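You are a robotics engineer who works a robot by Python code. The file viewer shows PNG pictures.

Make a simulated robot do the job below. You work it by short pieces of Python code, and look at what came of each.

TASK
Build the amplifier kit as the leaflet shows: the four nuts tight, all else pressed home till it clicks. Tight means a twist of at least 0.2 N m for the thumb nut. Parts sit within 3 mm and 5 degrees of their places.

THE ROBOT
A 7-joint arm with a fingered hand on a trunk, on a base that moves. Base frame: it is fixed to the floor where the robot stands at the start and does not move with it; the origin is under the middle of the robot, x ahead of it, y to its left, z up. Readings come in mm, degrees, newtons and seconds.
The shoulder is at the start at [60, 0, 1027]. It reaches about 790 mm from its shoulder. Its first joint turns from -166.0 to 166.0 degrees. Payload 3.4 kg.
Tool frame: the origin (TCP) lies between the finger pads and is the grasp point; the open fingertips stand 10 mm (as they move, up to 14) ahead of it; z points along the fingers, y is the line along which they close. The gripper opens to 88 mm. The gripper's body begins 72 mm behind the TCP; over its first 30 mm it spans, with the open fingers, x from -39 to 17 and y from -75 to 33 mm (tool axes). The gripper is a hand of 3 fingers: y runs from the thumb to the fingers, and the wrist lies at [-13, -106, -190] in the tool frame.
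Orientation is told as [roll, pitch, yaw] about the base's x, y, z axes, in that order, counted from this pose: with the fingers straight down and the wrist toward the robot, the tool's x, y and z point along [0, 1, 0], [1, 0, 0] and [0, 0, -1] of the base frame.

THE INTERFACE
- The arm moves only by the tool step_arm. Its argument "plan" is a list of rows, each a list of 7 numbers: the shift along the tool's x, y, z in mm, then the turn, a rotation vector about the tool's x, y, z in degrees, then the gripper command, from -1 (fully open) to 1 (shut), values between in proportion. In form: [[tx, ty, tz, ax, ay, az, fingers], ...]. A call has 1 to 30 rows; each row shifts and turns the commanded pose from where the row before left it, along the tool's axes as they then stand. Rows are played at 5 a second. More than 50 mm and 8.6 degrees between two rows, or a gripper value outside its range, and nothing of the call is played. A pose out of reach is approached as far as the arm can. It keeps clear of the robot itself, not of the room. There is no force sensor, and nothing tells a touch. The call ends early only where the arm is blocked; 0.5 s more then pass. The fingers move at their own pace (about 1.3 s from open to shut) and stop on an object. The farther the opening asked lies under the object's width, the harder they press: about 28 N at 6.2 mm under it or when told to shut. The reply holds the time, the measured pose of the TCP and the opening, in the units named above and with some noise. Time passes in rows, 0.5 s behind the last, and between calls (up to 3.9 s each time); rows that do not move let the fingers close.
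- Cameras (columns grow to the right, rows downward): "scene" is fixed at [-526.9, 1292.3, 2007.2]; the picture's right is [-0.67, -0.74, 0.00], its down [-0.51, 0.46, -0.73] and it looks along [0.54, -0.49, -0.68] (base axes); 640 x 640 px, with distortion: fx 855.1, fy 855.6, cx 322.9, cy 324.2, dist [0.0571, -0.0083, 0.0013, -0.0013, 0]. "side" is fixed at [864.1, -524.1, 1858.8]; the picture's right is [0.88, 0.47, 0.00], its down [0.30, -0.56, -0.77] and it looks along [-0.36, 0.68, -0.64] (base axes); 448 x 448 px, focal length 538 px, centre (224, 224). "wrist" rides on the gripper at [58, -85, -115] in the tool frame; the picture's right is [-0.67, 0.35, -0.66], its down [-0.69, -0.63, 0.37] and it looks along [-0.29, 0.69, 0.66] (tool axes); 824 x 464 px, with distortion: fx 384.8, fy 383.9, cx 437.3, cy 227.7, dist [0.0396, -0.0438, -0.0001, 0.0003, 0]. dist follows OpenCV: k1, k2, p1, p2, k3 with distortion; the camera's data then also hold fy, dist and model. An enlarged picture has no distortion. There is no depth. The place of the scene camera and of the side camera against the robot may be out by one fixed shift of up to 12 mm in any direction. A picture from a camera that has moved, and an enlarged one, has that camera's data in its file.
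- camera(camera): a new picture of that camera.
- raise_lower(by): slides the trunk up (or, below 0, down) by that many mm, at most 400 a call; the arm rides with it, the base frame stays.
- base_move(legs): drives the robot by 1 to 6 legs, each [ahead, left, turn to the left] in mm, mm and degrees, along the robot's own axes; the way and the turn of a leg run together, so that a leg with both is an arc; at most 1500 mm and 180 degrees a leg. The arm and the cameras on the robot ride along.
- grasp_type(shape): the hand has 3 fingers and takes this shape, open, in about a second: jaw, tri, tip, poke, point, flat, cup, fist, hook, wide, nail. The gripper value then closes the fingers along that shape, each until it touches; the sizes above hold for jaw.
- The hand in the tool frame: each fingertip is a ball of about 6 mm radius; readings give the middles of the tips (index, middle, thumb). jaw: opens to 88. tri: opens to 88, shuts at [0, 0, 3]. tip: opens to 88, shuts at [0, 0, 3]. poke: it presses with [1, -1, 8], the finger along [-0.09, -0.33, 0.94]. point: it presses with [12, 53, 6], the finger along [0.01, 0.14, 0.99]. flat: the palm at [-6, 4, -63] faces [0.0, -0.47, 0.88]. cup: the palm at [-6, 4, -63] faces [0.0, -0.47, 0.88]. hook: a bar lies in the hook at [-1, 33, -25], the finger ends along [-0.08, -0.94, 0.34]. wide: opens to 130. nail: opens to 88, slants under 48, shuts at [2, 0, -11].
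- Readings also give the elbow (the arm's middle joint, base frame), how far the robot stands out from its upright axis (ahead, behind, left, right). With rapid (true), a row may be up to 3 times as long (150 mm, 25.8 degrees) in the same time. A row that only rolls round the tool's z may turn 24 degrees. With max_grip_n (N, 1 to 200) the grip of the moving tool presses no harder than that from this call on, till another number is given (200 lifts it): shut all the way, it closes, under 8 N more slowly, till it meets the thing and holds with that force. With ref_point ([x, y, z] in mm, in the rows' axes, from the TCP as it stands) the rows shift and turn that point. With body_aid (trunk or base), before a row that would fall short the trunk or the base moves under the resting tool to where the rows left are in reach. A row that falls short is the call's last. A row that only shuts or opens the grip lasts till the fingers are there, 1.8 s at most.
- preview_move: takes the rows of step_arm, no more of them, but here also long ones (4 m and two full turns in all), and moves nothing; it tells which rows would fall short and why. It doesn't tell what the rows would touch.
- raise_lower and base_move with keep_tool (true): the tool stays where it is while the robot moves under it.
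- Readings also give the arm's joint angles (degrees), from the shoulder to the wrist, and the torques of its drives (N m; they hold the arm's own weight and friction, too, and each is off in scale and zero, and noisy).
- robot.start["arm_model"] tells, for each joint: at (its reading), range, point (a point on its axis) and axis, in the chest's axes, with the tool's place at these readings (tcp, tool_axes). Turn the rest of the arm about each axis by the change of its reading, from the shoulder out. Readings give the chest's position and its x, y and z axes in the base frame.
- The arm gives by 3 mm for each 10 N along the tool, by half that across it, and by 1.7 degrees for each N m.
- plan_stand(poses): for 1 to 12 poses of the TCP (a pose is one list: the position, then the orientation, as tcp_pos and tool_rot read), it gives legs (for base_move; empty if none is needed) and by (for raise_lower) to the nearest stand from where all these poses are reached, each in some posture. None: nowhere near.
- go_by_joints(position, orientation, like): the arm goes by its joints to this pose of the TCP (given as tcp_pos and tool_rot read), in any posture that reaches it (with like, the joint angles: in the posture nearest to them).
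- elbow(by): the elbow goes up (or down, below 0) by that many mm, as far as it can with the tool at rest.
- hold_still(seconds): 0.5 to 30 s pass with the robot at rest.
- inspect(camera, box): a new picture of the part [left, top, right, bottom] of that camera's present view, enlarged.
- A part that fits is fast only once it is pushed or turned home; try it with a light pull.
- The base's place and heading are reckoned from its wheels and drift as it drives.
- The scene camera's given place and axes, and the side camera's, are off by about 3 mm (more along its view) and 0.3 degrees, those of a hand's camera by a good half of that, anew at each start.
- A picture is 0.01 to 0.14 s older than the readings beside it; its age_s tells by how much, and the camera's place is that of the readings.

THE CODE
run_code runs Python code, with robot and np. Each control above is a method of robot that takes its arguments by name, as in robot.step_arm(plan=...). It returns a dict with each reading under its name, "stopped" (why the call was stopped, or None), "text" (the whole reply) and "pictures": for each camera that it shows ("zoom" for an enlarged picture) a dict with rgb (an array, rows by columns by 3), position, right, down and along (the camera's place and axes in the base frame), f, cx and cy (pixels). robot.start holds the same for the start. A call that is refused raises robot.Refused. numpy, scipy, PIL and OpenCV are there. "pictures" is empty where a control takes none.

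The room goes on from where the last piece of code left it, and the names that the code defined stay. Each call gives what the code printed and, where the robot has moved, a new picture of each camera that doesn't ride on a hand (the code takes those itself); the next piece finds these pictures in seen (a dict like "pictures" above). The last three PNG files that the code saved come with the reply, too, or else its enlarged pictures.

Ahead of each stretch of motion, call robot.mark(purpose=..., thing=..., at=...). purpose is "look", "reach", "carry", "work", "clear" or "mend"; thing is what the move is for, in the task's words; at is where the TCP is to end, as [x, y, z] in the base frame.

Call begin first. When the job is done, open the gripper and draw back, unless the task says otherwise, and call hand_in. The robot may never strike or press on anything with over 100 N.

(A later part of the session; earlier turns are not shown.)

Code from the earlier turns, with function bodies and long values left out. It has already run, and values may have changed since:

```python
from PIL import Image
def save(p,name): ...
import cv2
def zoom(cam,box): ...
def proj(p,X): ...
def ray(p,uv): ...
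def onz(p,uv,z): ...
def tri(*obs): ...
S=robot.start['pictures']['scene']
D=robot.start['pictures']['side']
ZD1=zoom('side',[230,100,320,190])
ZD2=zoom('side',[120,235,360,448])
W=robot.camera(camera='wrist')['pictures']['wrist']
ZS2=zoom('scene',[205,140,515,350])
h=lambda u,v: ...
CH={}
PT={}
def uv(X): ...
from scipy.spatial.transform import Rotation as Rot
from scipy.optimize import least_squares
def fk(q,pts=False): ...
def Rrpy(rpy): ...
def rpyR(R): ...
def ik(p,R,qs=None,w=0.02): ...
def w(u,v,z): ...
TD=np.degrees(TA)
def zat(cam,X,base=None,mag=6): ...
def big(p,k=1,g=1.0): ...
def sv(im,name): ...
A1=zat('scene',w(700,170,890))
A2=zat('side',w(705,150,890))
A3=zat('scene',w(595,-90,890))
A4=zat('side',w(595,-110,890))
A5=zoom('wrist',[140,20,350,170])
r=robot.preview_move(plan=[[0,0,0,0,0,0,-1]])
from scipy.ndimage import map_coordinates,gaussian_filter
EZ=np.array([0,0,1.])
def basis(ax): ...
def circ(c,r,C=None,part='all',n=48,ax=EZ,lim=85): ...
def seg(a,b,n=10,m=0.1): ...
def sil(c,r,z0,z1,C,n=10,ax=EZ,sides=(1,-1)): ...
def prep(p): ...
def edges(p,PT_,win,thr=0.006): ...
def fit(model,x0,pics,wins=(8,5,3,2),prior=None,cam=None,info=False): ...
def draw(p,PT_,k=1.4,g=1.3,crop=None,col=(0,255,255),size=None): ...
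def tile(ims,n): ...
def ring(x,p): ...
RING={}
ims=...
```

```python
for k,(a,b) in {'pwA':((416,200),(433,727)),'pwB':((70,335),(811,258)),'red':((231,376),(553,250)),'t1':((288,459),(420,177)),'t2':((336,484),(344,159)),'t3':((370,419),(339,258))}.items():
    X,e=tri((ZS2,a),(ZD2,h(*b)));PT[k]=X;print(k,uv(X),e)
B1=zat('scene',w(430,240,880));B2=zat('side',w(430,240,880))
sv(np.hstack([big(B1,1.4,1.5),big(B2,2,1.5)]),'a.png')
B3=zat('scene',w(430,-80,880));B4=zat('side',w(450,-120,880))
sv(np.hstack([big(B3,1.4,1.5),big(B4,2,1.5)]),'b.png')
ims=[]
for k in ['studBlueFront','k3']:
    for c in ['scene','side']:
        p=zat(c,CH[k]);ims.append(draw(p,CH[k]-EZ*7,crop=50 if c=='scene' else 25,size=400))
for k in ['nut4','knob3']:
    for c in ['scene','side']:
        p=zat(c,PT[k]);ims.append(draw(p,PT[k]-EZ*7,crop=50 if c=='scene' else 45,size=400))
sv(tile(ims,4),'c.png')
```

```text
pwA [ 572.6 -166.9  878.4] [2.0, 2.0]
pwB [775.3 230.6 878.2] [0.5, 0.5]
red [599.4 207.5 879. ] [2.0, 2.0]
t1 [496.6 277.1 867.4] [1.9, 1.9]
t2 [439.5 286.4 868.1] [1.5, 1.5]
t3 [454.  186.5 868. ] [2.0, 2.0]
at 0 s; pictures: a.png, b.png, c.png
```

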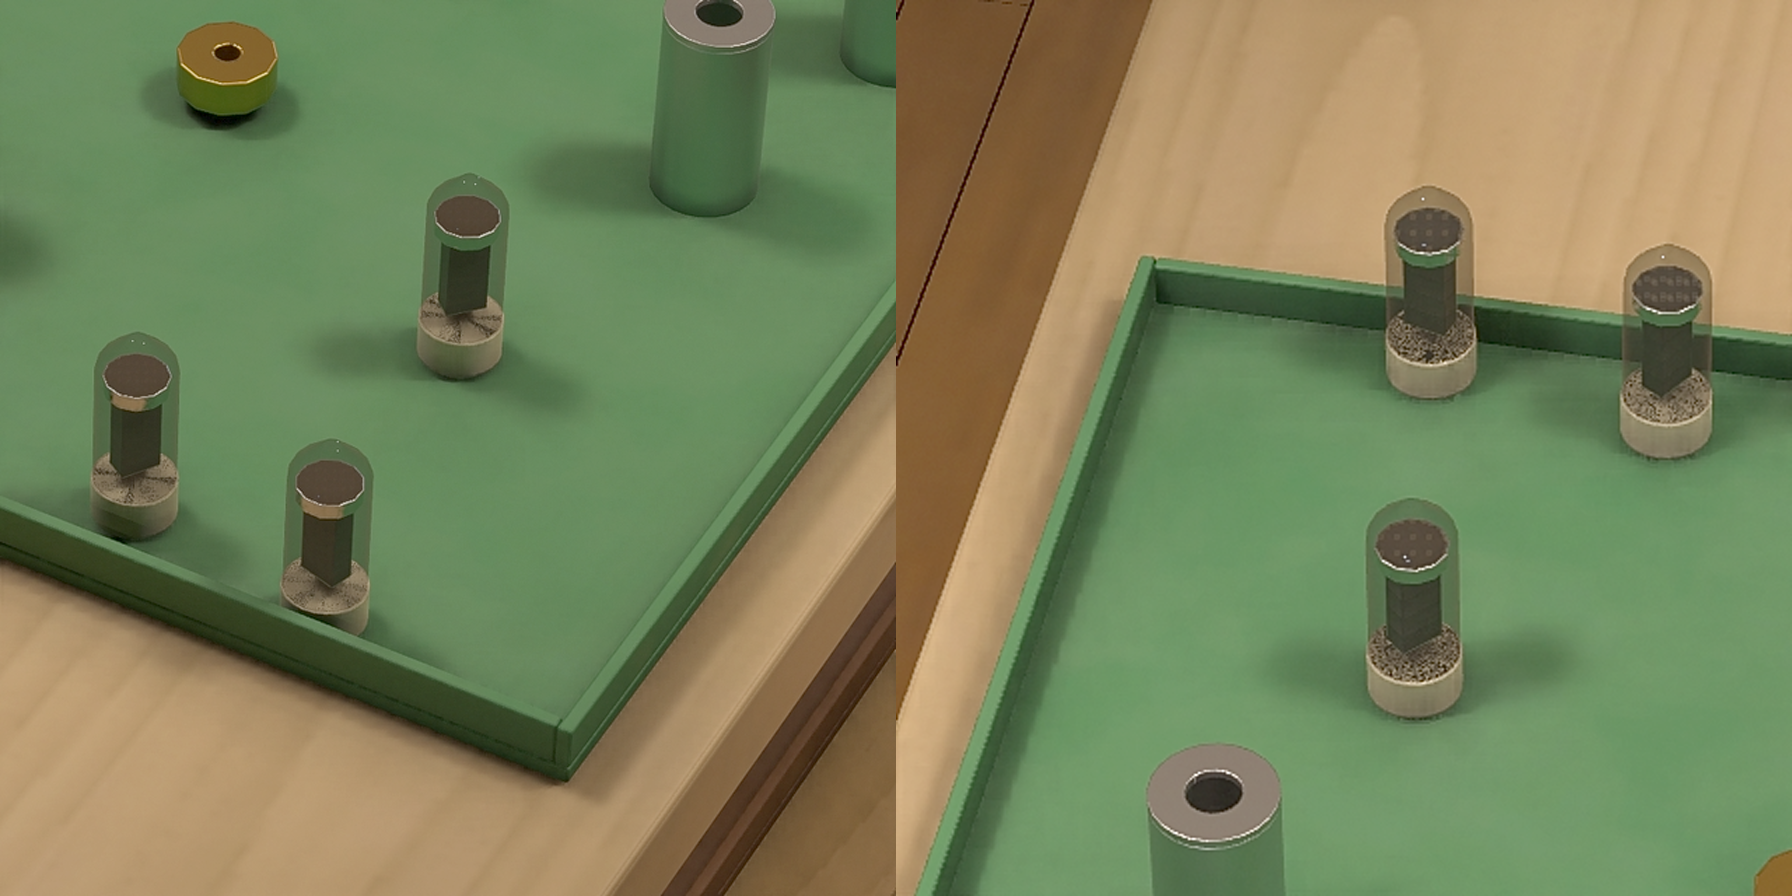

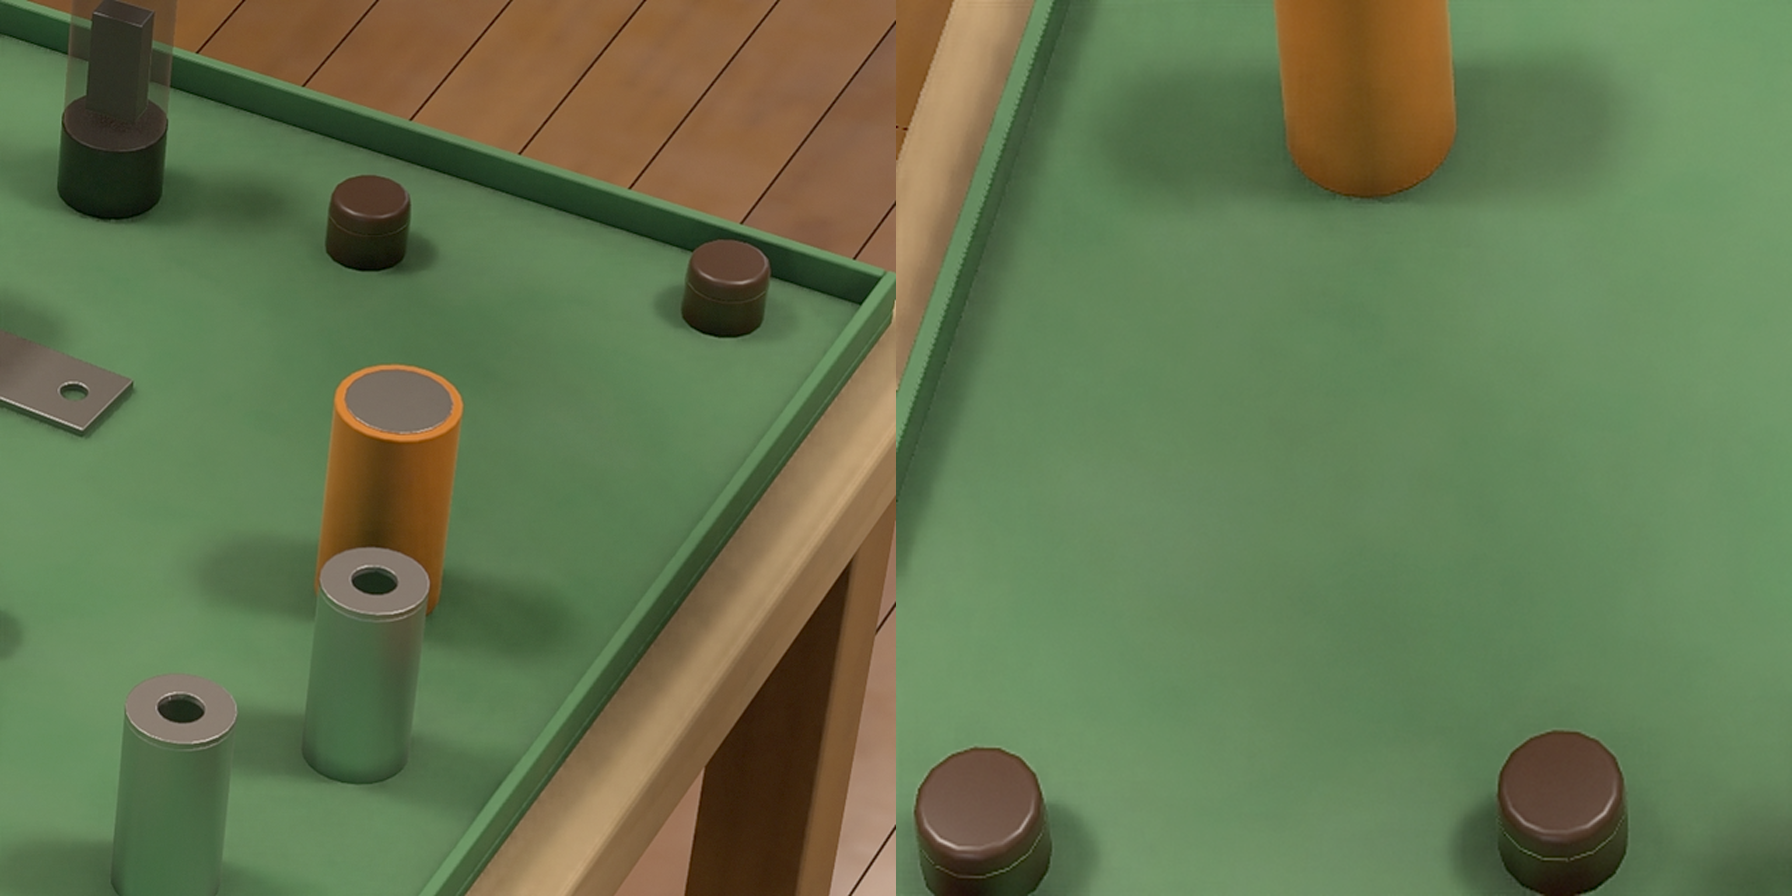

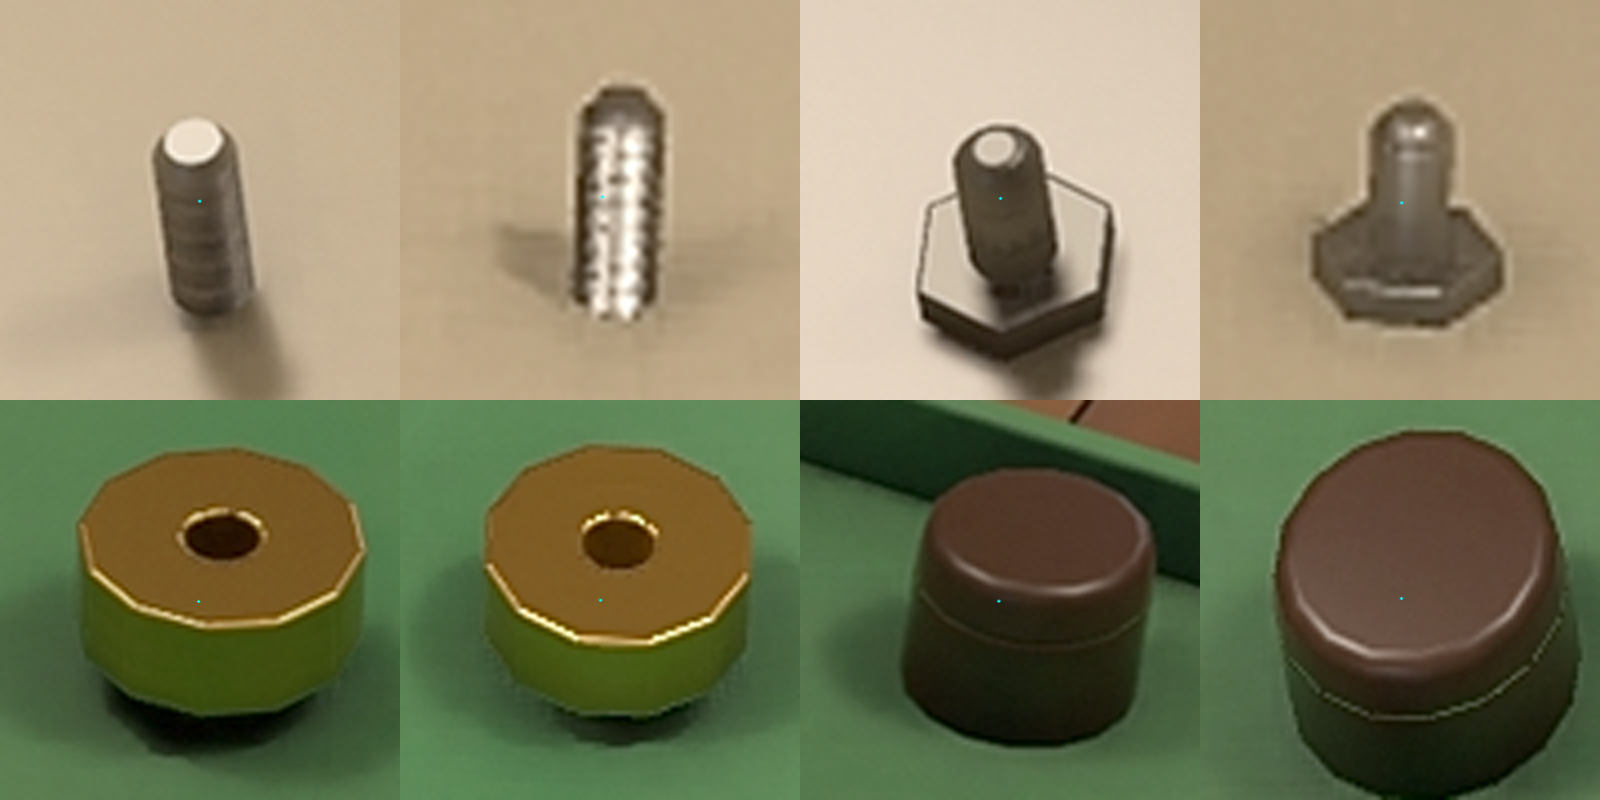

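```python
def m_cap(x,p):  # x: top centre, r, h, rdisc
    c=x[:3];r,hh,rd=x[3:6];C=p['position']
    return np.vstack([circ(c,rd),sil(c,r,-hh+3,-4,C,12),circ(c-EZ*hh,r-0.3,C,'front',lim=75)])
def m_sh(x,p):
    c=x[:3];r,hh,rd=x[3:6];C=p['position']
    return np.vstack([circ(c,rd,n=24),circ(c,r),sil(c,r,-hh+3,-4,C,12),circ(c-EZ*hh,r,C,'front',lim=75)])
def m_nut(x,p):
    c=x[:3];r,hh,rd=x[3:6];C=p['position']
    return np.vstack([circ(c,rd,n=24),circ(c,r),sil(c,r,-hh+2,-2,C,4),circ(c-EZ*hh,r,C,'front',lim=75)])
def m_knob(x,p):
    c=x[:3];r,hh,rd=x[3:6];C=p['position']
    return np.vstack([circ(c-EZ*0.5,rd,C,'back',lim=70),sil(c,r,-hh+1,-7,C,5),circ(c-EZ*hh,r,C,'front',lim=75)])
def m_tube(x,p): # x: top centre of the base, r, base h, total glass top above, glass r
    c=x[:3];r,hh,ht,rg=x[3:7];C=p['position']
    d=C-(c+EZ*(ht-rg));d/=np.linalg.norm(d);up=EZ-d*d[2];up/=np.linalg.norm(up);s=np.cross(up,d);t=np.radians(np.linspace(-70,70,14))
    dome=np.hstack([c+EZ*(ht-rg)+rg*(np.outer(np.cos(t),up)+np.outer(np.sin(t),s)),np.outer(-np.sin(t),up)+np.outer(np.cos(t),s)])
    return np.vstack([circ(c,r,C,'front'),sil(c,r,-hh+1,-1,C,5),circ(c-EZ*hh,r,C,'front',lim=75),sil(c,rg,8,ht-rg-3,C,10),dome])
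PT['capB']=w(432.1,-35.1,922.7)
spec={'capA':(m_cap,[16,62,13.5]),'capB':(m_cap,[16,62,13.5]),'sh1':(m_sh,[13.5,55,5.7]),'sh2':(m_sh,[13.5,55,5.7]),'sh3':(m_sh,[13.5,55,5.7]),
**{f'nut{i}':(m_nut,[12.3,10,3.2]) for i in (1,2,3,4)},**{f'knob{i}':(m_knob,[11,17,10]) for i in(1,2,3)},
'pwA':(m_tube,[14.5,20,57,14.3]),'pwB':(m_tube,[14.5,20,57,14.3]),'red':(m_tube,[14.5,20,45,14.3]),**{f't{i}':(m_tube,[10,9,40,10]) for i in(1,2,3)}}
PIC={k:[zat('scene',PT[k]-EZ*(25 if k[:2] in('ca','sh') else 0)),zat('side',PT[k]-EZ*(25 if k[:2] in('ca','sh') else 0))] for k in spec}
def shiftcam(x,p):
    if p is not CUR[1]: return p
    q=dict(p);q['cx']=p['cx']+x[-2];return q
OBS={};ims=[]
for k,(m,d) in spec.items():
    CUR=PIC[k]
    # rough horizontal disagreement of the two cameras is absorbed by a shift of the side picture
    X=PT[k];n=np.cross(X-S['position'],X-D['position']);n/=np.linalg.norm(n)
    def mm(x,p): 
        y=x[:-1].copy();y[:3]+=n*x[-1]*(1 if p['position'][0]<0 else -1);return m(y,p)
    best=None
    for e0 in (-2,0,2):
        x,st=fit(mm,np.r_[X,d,e0],CUR,wins=(8,5,3,2,2))
        if best is None or st[1]>best[1][1]:best=(x,st)
    x,st=best;OBS[k]=(x[:3]+n*x[-1],x[:3]-n*x[-1],x[3:-1])
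    print(k,np.round(uv(x[:3]),1),np.round(x[3:],2).tolist(),st)
    ims+=[draw(p,mm(x,p),crop=8,size=260) for p in CUR]
sv(tile(ims,6),'a.png')
```

```text
capA [ 679.8 -139.7  923.2] [16.29, 61.87, 13.67, -1.97] (0.28, 0.99)
capB [431.9 -36.1 922.9] [16.37, 61.69, 13.87, -2.06] (0.17, 0.8)
sh1 [676.  222.1 914.1] [13.72, 54.77, 5.77, -1.38] (0.14, 0.96)
sh2 [430.2  98.7 913.8] [13.75, 54.71, 5.76, -1.89] (0.14, 0.99)
sh3 [409.7  28.1 913.9] [13.7, 54.8, 5.76, -2.0] (0.18, 0.91)
nut1 [720.  -35.7 875.4] [12.7, 9.8, 3.21, -1.78] (0.29, 0.93)
nut2 [628.9  24.1 874.8] [12.66, 9.85, 3.2, -1.76] (0.23, 0.96)
nut3 [523.8  33.  874.4] [12.66, 9.87, 3.19, -1.88] (0.26, 0.96)
nut4 [550.7 128.4 874.2] [12.69, 9.85, 3.16, -1.68] (0.22, 0.95)
code12:19: RuntimeWarning: invalid value encountered in sqrt
  ca=min(r/L,.99);sa=np.sqrt(1-ca*ca)
knob1 [770.1 -36.5 878.5] [11.22, 17.78, 10.44, -1.68] (0.08, 1.0)
knob2 [ 498.6 -178.4  877.9] [11.28, 17.63, 10.49, -2.26] (0.12, 0.97)
knob3 [ 399.9 -198.1  878. ] [11.24, 17.93, 10.46, -2.34] (0.12, 1.0)
pwA [ 572.8 -167.8  884.3] [14.78, 22.86, 51.39, 14.48, -2.19] (0.24, 0.87)
pwB [774.8 230.9 883.5] [14.71, 22.87, 51.96, 14.55, -1.29] (0.14, 0.95)
red [599.9 205.9 882.7] [14.79, 22.43, 41.85, 14.46, -1.49] (0.24, 0.9)
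t1 [496.4 278.  870.9] [10.56, 10.58, 35.2, 10.12, -1.54] (0.28, 0.89)
t2 [439.7 288.9 870.7] [10.59, 10.61, 35.13, 10.04, -1.53] (0.22, 0.83)
t3 [454.7 187.5 871.5] [10.46, 10.99, 34.68, 9.98, -1.68] (0.17, 0.91)
at 0 s; pictures: a.png
```

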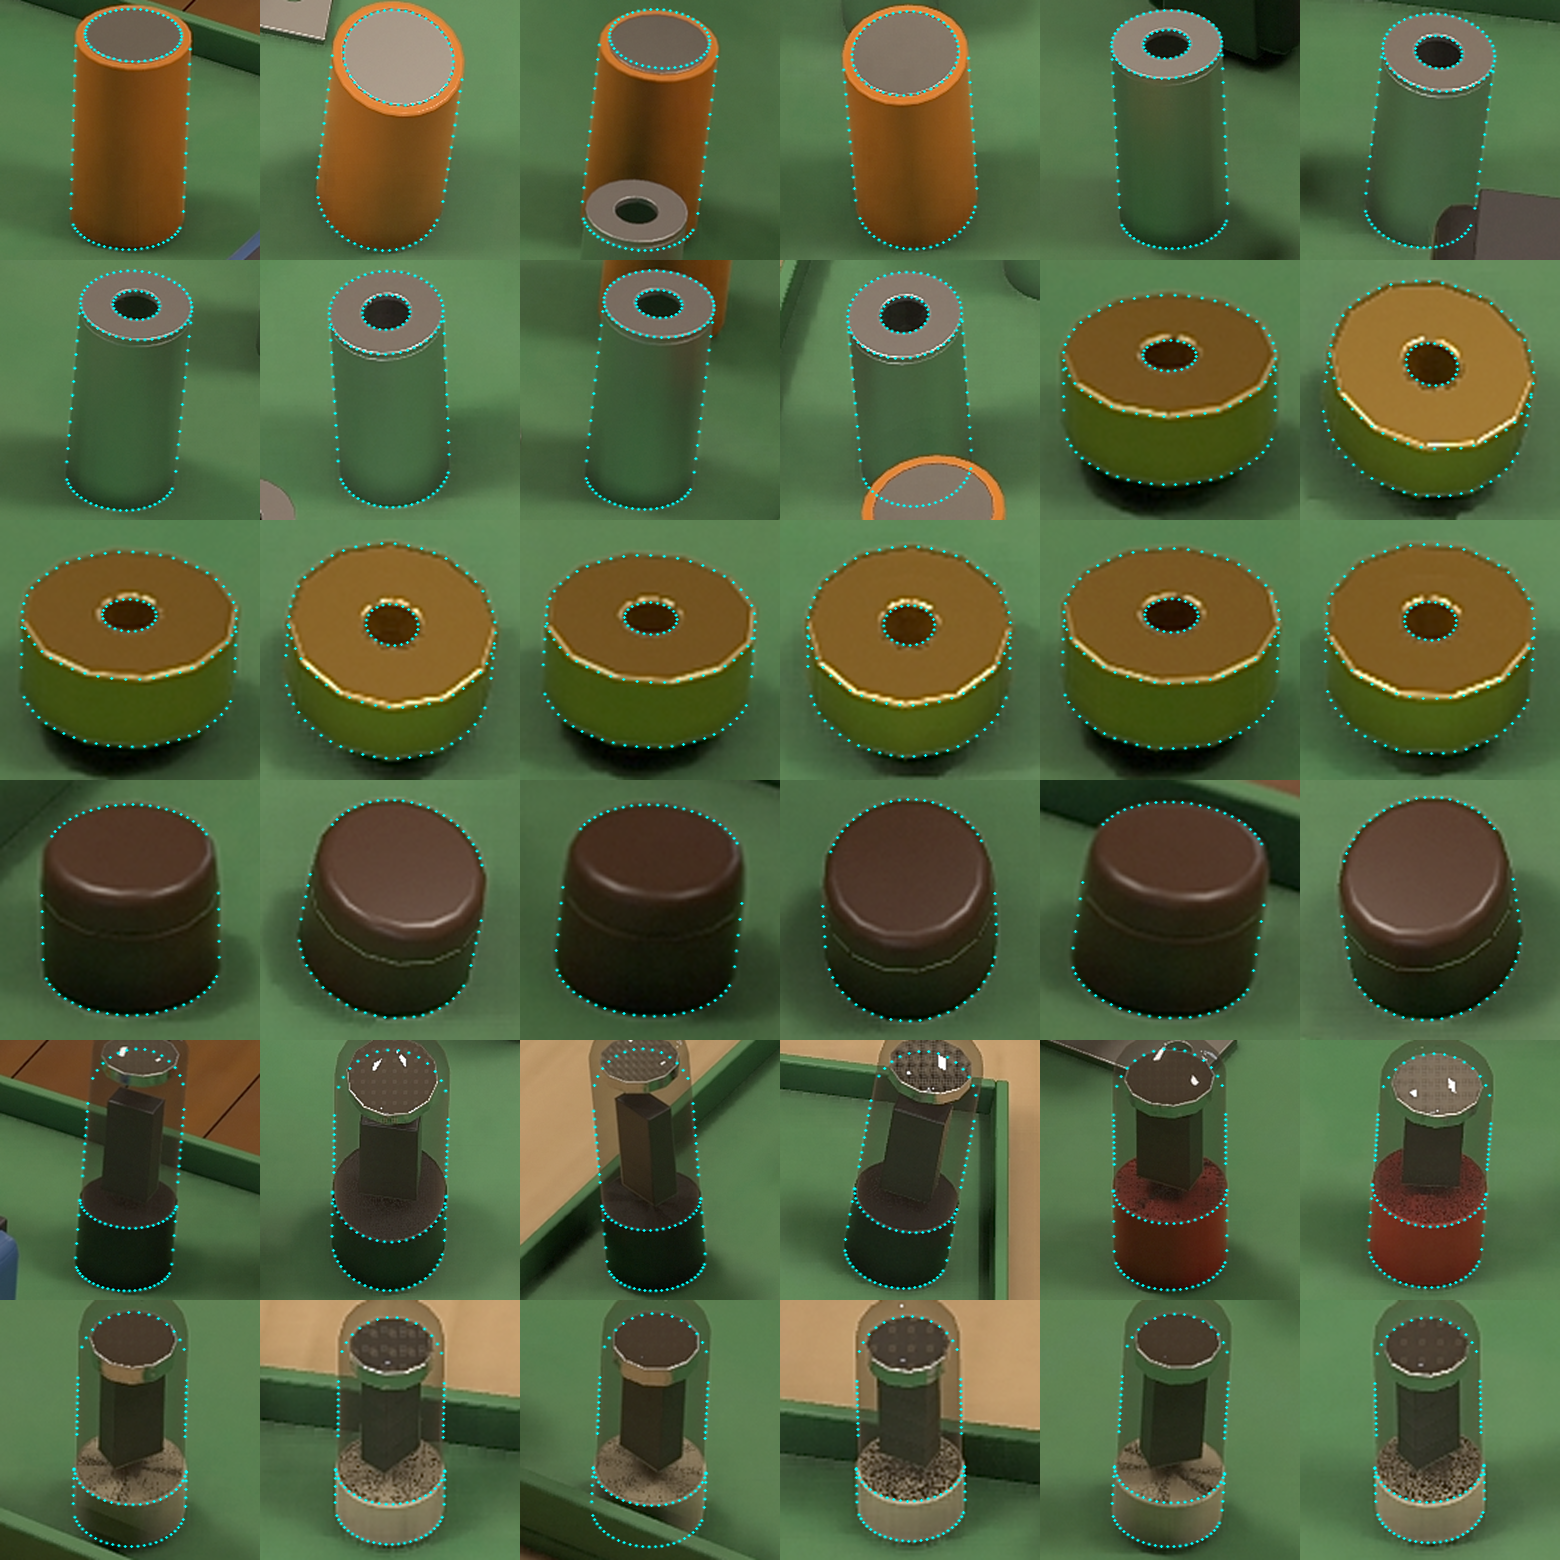

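```python
def m_tr(x,p,d=None,R=None):
    # x: centre of plate top, yaw(deg), hole spacing, plate length, plate width, core thickness, core width, core top above plate, hole r
    c=x[:3];a=np.radians(x[3]);s,L,Wp,ct,cw,hh,rh=x[4:11] if d is None else d
    e1=np.array([np.cos(a),np.sin(a),0]);e2=np.array([-np.sin(a),np.cos(a),0]);e3=EZ
    if R is not None: e1,e2,e3=R@e1,R@e2,R@e3
    P=lambda i,j,k:c+i*e1+j*e2+k*e3
    o=[circ(P(k*s/2,0,0),rh,n=20,ax=e3) for k in(1,-1)]
    for k in(1,-1):
        o+=[seg(P(k*L/2,-Wp/2,0),P(k*L/2,Wp/2,0),8)]+[seg(P(k*L/2,j*Wp/2,0),P(k*(L/2-22),j*Wp/2,0),6) for j in(1,-1)]
        o+=[seg(P(k*ct/2,-cw/2,hh),P(k*ct/2,cw/2,hh),14),seg(P(-ct/2,k*cw/2,hh),P(ct/2,k*cw/2,hh),8)]
    return np.vstack(o)
# hand-picked starts from the enlargements
def t2(pa,a,pb,b): return tri((pa,(a[0]/1.4,a[1]/1.4)),(pb,((b[0]-896)/2,b[1]/2)))[0]
hb=[t2(A1,(327,383),A2,(1622,633)),onz(A2,((1022-896)/2,553/2),862.5)]
cb=[t2(A1,(532,177),A2,(1416,484)),t2(A1,(625,208),A2,(1273,468)),t2(A1,(507,326),A2,(1293,259)),t2(A1,(412,292),A2,(1430,275))]
print([uv(x) for x in hb],[uv(x) for x in cb])
hl=[t2(A3,(251,487),A4,(1675,453)),t2(A3,(604,622),A4,(1072,327))]
cl=[t2(A3,(445,348),A4,(1419,340)),t2(A3,(514,375),A4,(1295,316)),t2(A3,(424,455),A4,(1349,107)),t2(A3,(354,428),A4,(1466,129))]
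print([uv(x) for x in hl],[uv(x) for x in cl])
ims=[]
for k,hs,cs,L in (('black',hb,cb,146),('blue',hl,cl,136)):
    c=(hs[0]+hs[1])/2;c[:2]=np.mean(cs,0)[:2];d=hs[0]-hs[1]
    x0=np.r_[c,np.degrees(np.arctan2(d[1],d[0])),np.linalg.norm(d),L,26,np.linalg.norm(cs[0]-cs[1]),np.linalg.norm(cs[1]-cs[2]),np.mean(cs,0)[2]-c[2],3.8]
    n=np.cross(c-S['position'],c-D['position']);n/=np.linalg.norm(n)
    def mm(x,p): 
        y=x[:-1].copy();y[:3]+=n*x[-1]*(1 if p['position'][0]<0 else -1);return m_tr(y,p)
    PIC[k]=[A1,A2] if k=='black' else [A3,A4]
    x,st=fit(mm,np.r_[x0,-1.8],PIC[k],wins=(8,5,3,2,2));OBS[k]=(x[:3]+n*x[-1],x[:3]-n*x[-1],x[3:-1])
    print(k,uv(x[:3]),np.round(x[3:],2).tolist(),st);ims+=[draw(p,mm(x,p),crop=8,size=700) for p in PIC[k]]
sv(tile(ims,2),'a.png')
```

```text
[array([763.4, 130.8, 863.2]), array([640.9, 133.8, 862.5])] [array([715.1, 102.8, 929.5]), array([687.2, 102.6, 929.4]), array([687.8, 161.1, 929.3]), array([715.8, 161. , 929.6])]
[array([652.1, -82.6, 863.7]), array([538.7, -73.6, 863.3])] [array([ 604.7, -102.1,  914.1]), array([ 582.6, -100.3,  913.6]), array([586.4, -53.8, 913.8]), array([608.2, -55.4, 914.2])]
black [701.8 131.7 862.5] [17.79, 123.67, 145.03, 27.52, 27.8, 59.65, 66.76, 3.86, -1.47] (0.25, 0.9)
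blue [595.4 -78.1 862.7] [14.25, 113.66, 135.07, 27.5, 22.93, 47.65, 50.92, 3.94, -2.16] (0.18, 0.89)
at 0 s; pictures: a.png
```

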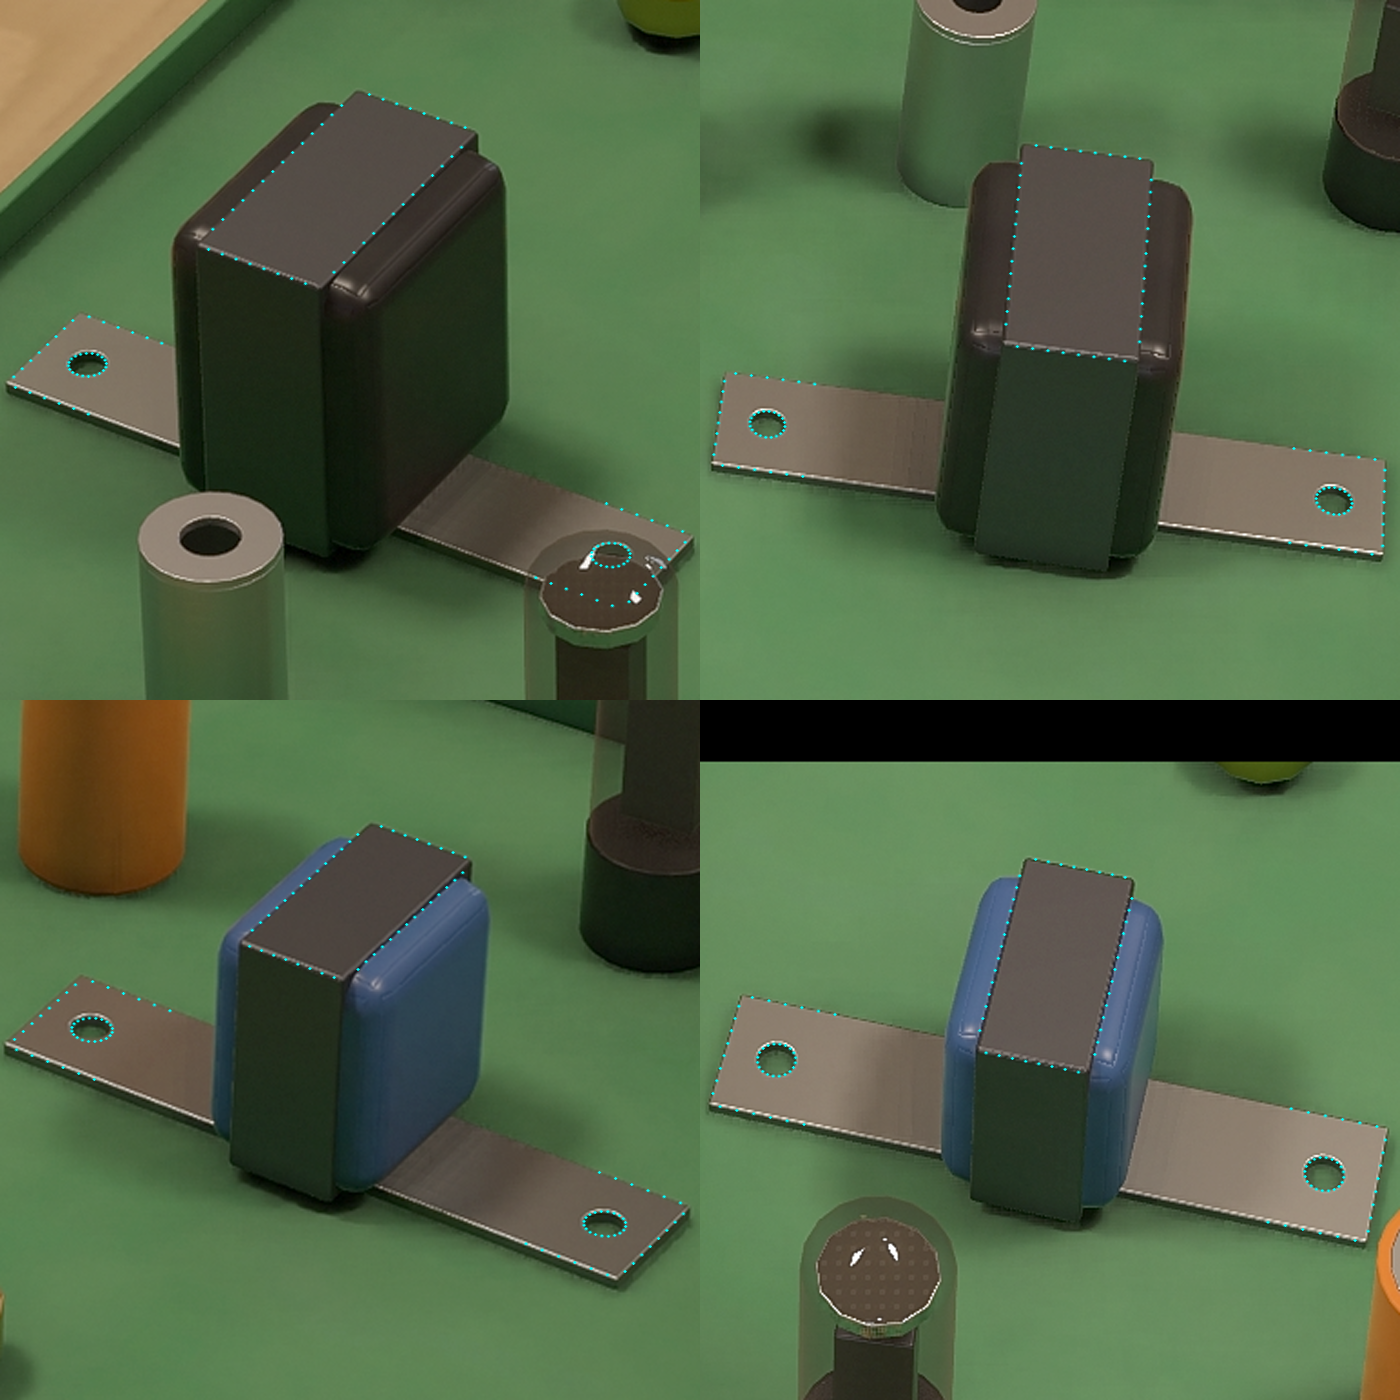

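```python
def m_stud(x,p):
    c=x[:3];r,hh,rt=x[3:6];C=p['position']
    return np.vstack([circ(c,rt,C,'back',n=16,lim=70),sil(c,r,-hh+3,-3,C,10)]+([circ(c,rt,C,'front',n=16)] if p['f']/np.linalg.norm(c-C)>2.5 else []))
CH['studBlackBack']=onz(ZD1,h(718,131),917)
ims=[]
def two(m,X,d,pics,wins=(5,3,2,2),prior=None):
    n=np.cross(X-S['position'],X-D['position']);n/=np.linalg.norm(n)
    def mm(x,p): 
        y=x[:-1].copy();y[:3]+=n*x[-1]*(1 if p['position'][0]<0 else -1);return m(y,p)
    best=None
    for e0 in (-0.8,0,0.8):
        x,st=fit(mm,np.r_[X,d,e0],pics,wins=wins,prior=prior)
        if best is None or st[1]>best[1][1]:best=(x,st)
    x,st=best
    return x,st,(x[:3]+n*x[-1],x[:3]-n*x[-1],x[3:-1]),[draw(p,mm(x,p),crop=8,size=260) for p in pics]
for k in ['studBlueFront','studBlueBack','studBlackFront','k1','k2','k3']:
    PIC[k]=[zat('scene',CH[k]),zat('side',CH[k])]
    x,st,OBS[k],im=two(m_stud,CH[k],[3,16 if k[0]=='s' else 11,2 if k[0]=='s' else 1.7],PIC[k],prior=[9,9,9,1,.01,.5,3]);ims+=im
    print(k,np.round(uv(x[:3]),1),np.round(x[3:],2).tolist(),st)
k='studBlackBack';PIC[k]=[zat('side',CH[k])]
x,st=fit(m_stud,np.r_[CH[k],3,16,2],PIC[k],wins=(4,3,2),prior=[9,9,.01,1,.01,.1]);print(k,uv(x[:3]),st);SBB=x[:3]
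for k in RING:
    kk='s_'+k;PIC[kk]=RING[k][1]
    x,st,OBS[kk],im=two(ring,RING[k][0][:3],RING[k][0][3:],PIC[kk],wins=(3,2,2));ims+=im
    print(kk,np.round(uv(x[:3]),1),np.round(x[3:],2).tolist(),st)
sv(tile(ims,6),'a.png')
# wrist start view
WOB={};ims=[]
for k in ['capA','capB','nut3','knob2','knob3','pwA','blue']:
    m=m_tr if k=='blue' else spec[k][0];d=OBS[k][2];X=(OBS[k][0]+OBS[k][1])/2+np.array([-7,15,0])
    p=zat('wrist',X-EZ*(25 if k[:2]=='ca' else -20 if k in('pwA','blue') else 0),W,mag=3 if k in('capA','capB','pwA','blue') else 5)
    best=None
    for dx in(-3,0,3):
      for dy in(-3,0,3):
        x,st=fit(lambda x,p:m(np.r_[x,X[2],d],p),X[:2]+[dx,dy],[p],wins=(10,6,3,2))
        if best is None or st[1]>best[1][1]:best=(x,st)
    x,st=best;WOB[k]=(p,np.r_[x,X[2]]);print(k,np.r_[x,X[2]]-(OBS[k][0]+OBS[k][1])/2,st);ims.append(draw(p,m(np.r_[x,X[2],d],p),crop=10,size=380))
sv(tile(ims,4),'b.png')
```

```text
studBlueFront [520.7 685.1 918.1] [2.93, 16.0, 1.92, -0.77] (0.08, 1.0)
studBlueBack [634.6 684.9 918.5] [2.91, 16.0, 1.94, -0.66] (0.06, 1.0)
studBlackFront [ 516.  1015.3  917.1] [2.89, 16.0, 1.95, -0.29] (0.08, 1.0)
k1 [501.7 910.4 915.7] [2.94, 11.0, 1.31, -0.54] (0.08, 1.0)
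k2 [501.9 850.1 915.9] [2.95, 11.0, 1.6, -0.52] (0.05, 0.94)
k3 [501.8 790.  916. ] [2.93, 11.0, 1.62, -0.59] (0.09, 0.92)
studBlackBack [ 639.3 1016.3  917. ] (0.09, 0.93)
s_capB [641.6 761.8 909.4] [19.99, 16.93, 7.08, -0.58] (0.41, 0.89)
s_capF [571.6 762.  909.4] [19.89, 17.06, 7.34, -0.66] (0.32, 0.88)
s_pw2 [641.7 821.8 909.2] [18.38, 15.55, 6.99, -0.52] (0.26, 0.93)
s_pw1 [641.7 881.9 909. ] [18.4, 15.52, 6.95, -0.37] (0.24, 0.93)
s_rect [641.7 941.9 908.9] [18.38, 15.55, 7.0, -0.38] (0.22, 0.91)
s_pre3 [571.8 821.9 908.9] [14.01, 11.08, 6.84, -0.52] (0.41, 0.84)
s_pre2 [571.9 881.6 908.5] [13.86, 11.13, 6.21, -0.35] (0.27, 0.85)
s_pre1 [571.9 941.8 908.1] [13.55, 11.34, 6.27, -0.34] (0.25, 0.8)
capA [-8.6 15.1  0. ] (0.54, 0.66)
capB [-5.6 15.6  0. ] (0.66, 0.69)
nut3 [-5.1 15.   0. ] (0.53, 0.81)
knob2 [-6.1 16.3  0. ] (0.68, 0.86)
knob3 [-5.3 16.8  0. ] (0.72, 0.74)
pwA [-6.5 15.9  0. ] (0.37, 0.86)
blue [-6.1 15.3  0. ] (0.4, 0.64)
at 0 s; pictures: a.png, b.png
```

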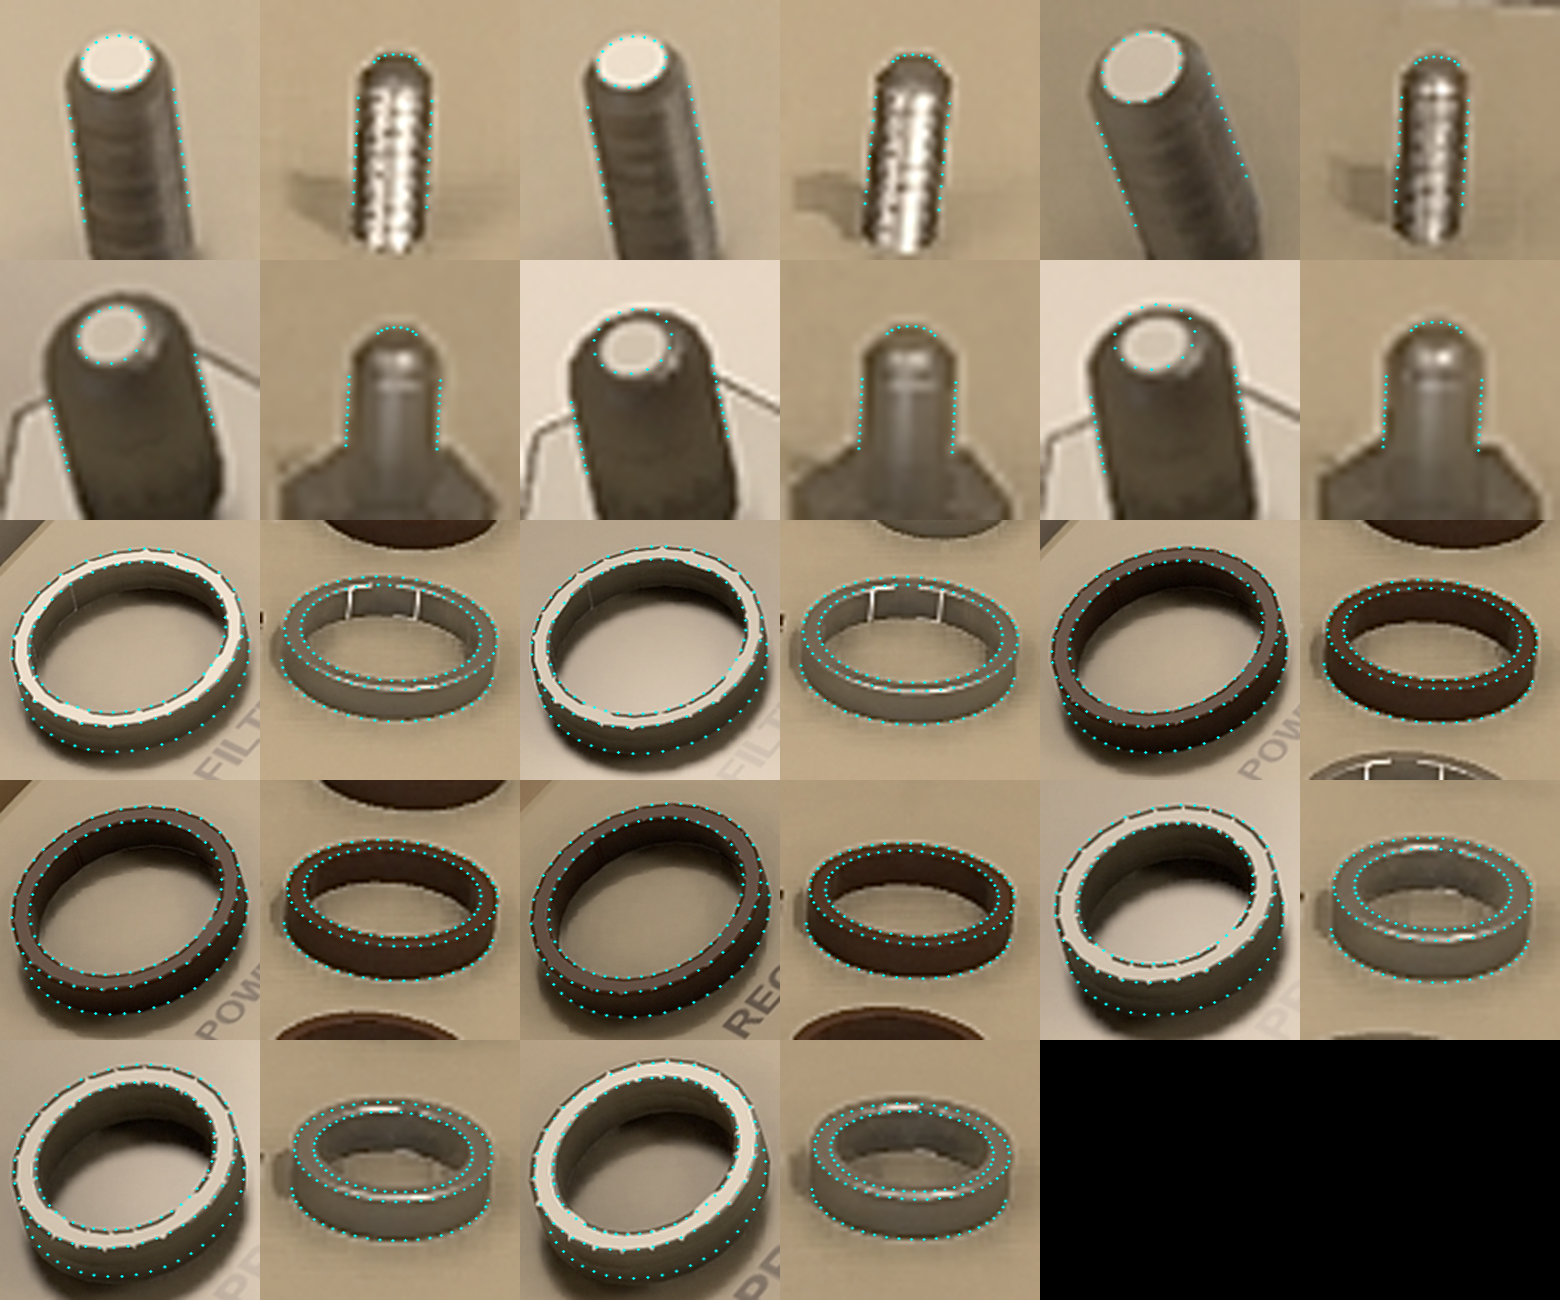

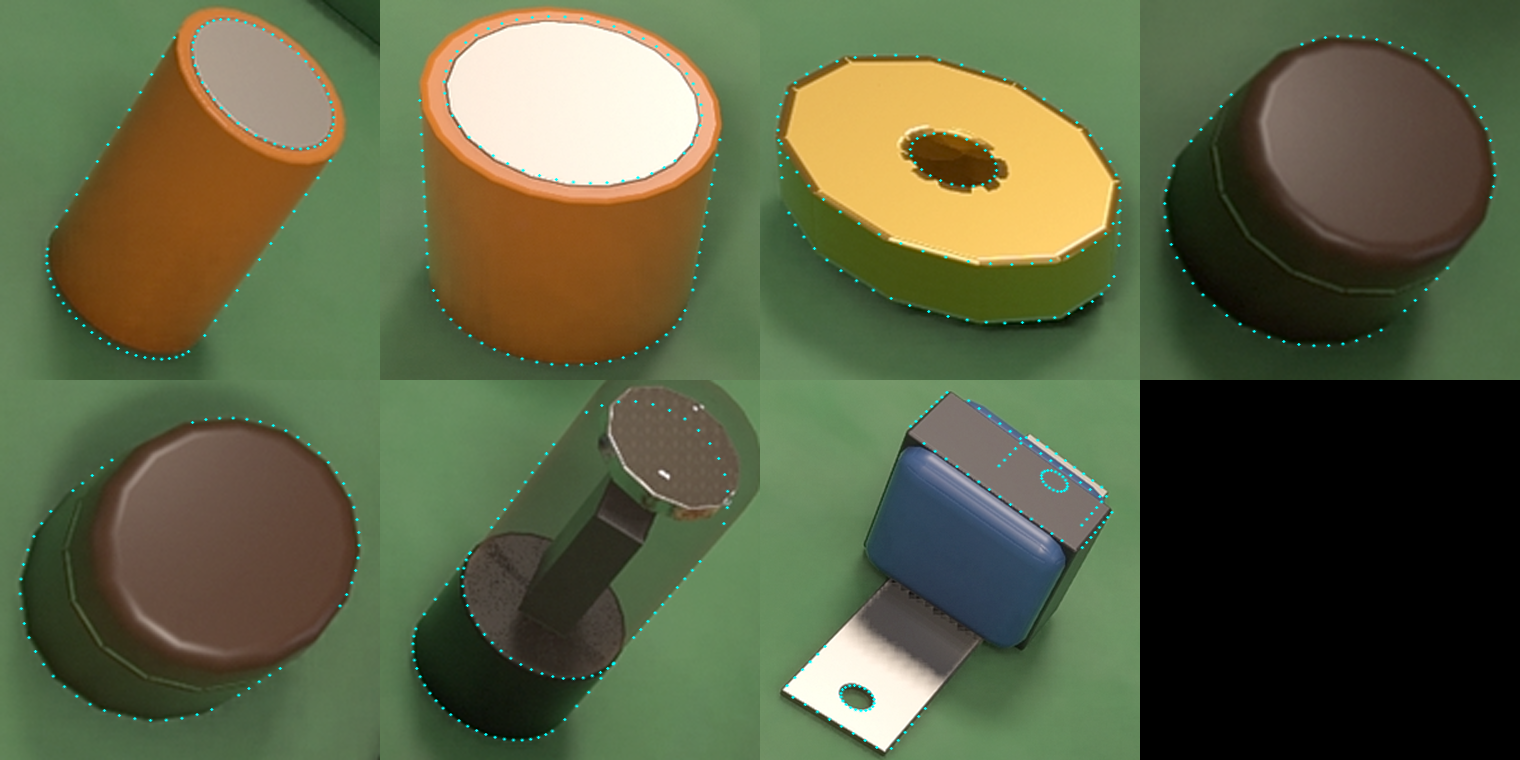

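```python
LAY={'s_capB':(74,-88,'r'),'s_pw2':(74,-28,'r'),'s_pw1':(74,32,'r'),'s_rect':(74,92,'r'),'s_capF':(4,-88,'r'),'s_pre3':(4,-28,'p'),'s_pre2':(4,32,'p'),'s_pre1':(4,92,'p'),
'k3':(-66,-60,'k'),'k2':(-66,0,'k'),'k1':(-66,60,'k'),'studBlueFront':(-47,-165,'s'),'studBlueBack':(67,-165,'s'),'studBlackFront':(-52,165,'s'),'studBlackBack':(72,165,'s')}
def cls(k):
    for c in('cap','sh','nut','knob','pw','red','t','bl'):
        if k.startswith(c): return 'pw' if c=='red' else c
TK=[k for k in OBS if k not in LAY];CL=['cap','sh','nut','knob','pw','t','bl']
def unit(v): return v/np.linalg.norm(v)
RAYS=[]  # cam, key, origin, dir
for k in OBS:
    RAYS+=[('S',k,S['position'],unit(OBS[k][0]-S['position'])),('D',k,D['position'],unit(OBS[k][1]-D['position']))]
RAYS.append(('D','studBlackBack',D['position'],unit(SBB-D['position'])))
for k,(p,X) in WOB.items(): RAYS.append(('W',k,p['position'],unit(X-p['position'])))
def Rz(a): return Rot.from_euler('z',a,degrees=True).as_matrix()
def rv(v): return Rot.from_rotvec(np.radians(v)).as_matrix()
def unpack(x):
    P={};cz=dict(zip('rpks',x[24:28]));tz=dict(zip(CL,x[28:35]))
    for k,(a,b,c) in LAY.items(): P[k]=Rz(x[23])@np.array([a,b,0.])+[x[21],x[22],cz[c]]
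    for i,k in enumerate(TK): P[k]=np.r_[x[35+2*i:37+2*i],tz[cls(k)]]
    return P
def resid(x,show=False):
    P=unpack(x);o=[]
    for c,k,O,d in RAYS:
        j={'S':0,'D':6,'W':12}[c];O2=O+x[j:j+3]+(x[18:21] if c!='W' else 0);d2=rv(x[j+3:j+6])@d
        e=np.cross(P[k]-O2,d2);o.append(e/0.2)
        if show and np.linalg.norm(e)>0.3:print(c,k,round(np.linalg.norm(e),2))
    o.append(x[:21]/np.array([3,3,3,.2,.2,.2]*2+[1.5]*3+[.12]*3+[6]*3))
    return np.concatenate(o)
mid=lambda k:(OBS[k][0]+OBS[k][1])/2
x0=np.r_[np.zeros(21),w(567.7,850,0)[:2],TD,909,908.5,916,918,923,914,875,878,884,871,862.5,np.concatenate([mid(k)[:2] for k in TK])]
s=least_squares(resid,x0,loss='soft_l1',x_scale='jac');BX=s.x;np.set_printoptions(precision=2);print(BX[:35]);resid(BX,True)
print(np.sqrt(np.diag(np.linalg.inv(s.jac.T@s.jac)))[:35])
```

```text
[   0.31    1.93    1.4     0.14    0.07    0.07   -0.85   -0.29   -1.7     0.1     0.12   -0.07    0.13   -0.34    0.05    0.01    0.02    0.08
   -2.14   11.65   -0.85  262.96 1003.95   18.57  908.49  908.13  915.58  917.32  919.07  911.13  871.23  874.23  880.21  868.72  859.03]
S capB 0.86
S s_pre2 0.33
D s_pre1 0.35
D studBlackBack 0.67
[2.5  2.77 2.47 0.04 0.04 0.08 2.53 2.52 2.47 0.03 0.05 0.08 1.47 1.55 1.46 0.1  0.09 0.1  2.63 2.95 2.78 2.11 1.82 0.09 1.65 1.66 1.65 1.65 1.62
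 1.62 1.62 1.62 1.62 1.63 1.62]
at 0 s; pictures: none, as the robot has not moved
```

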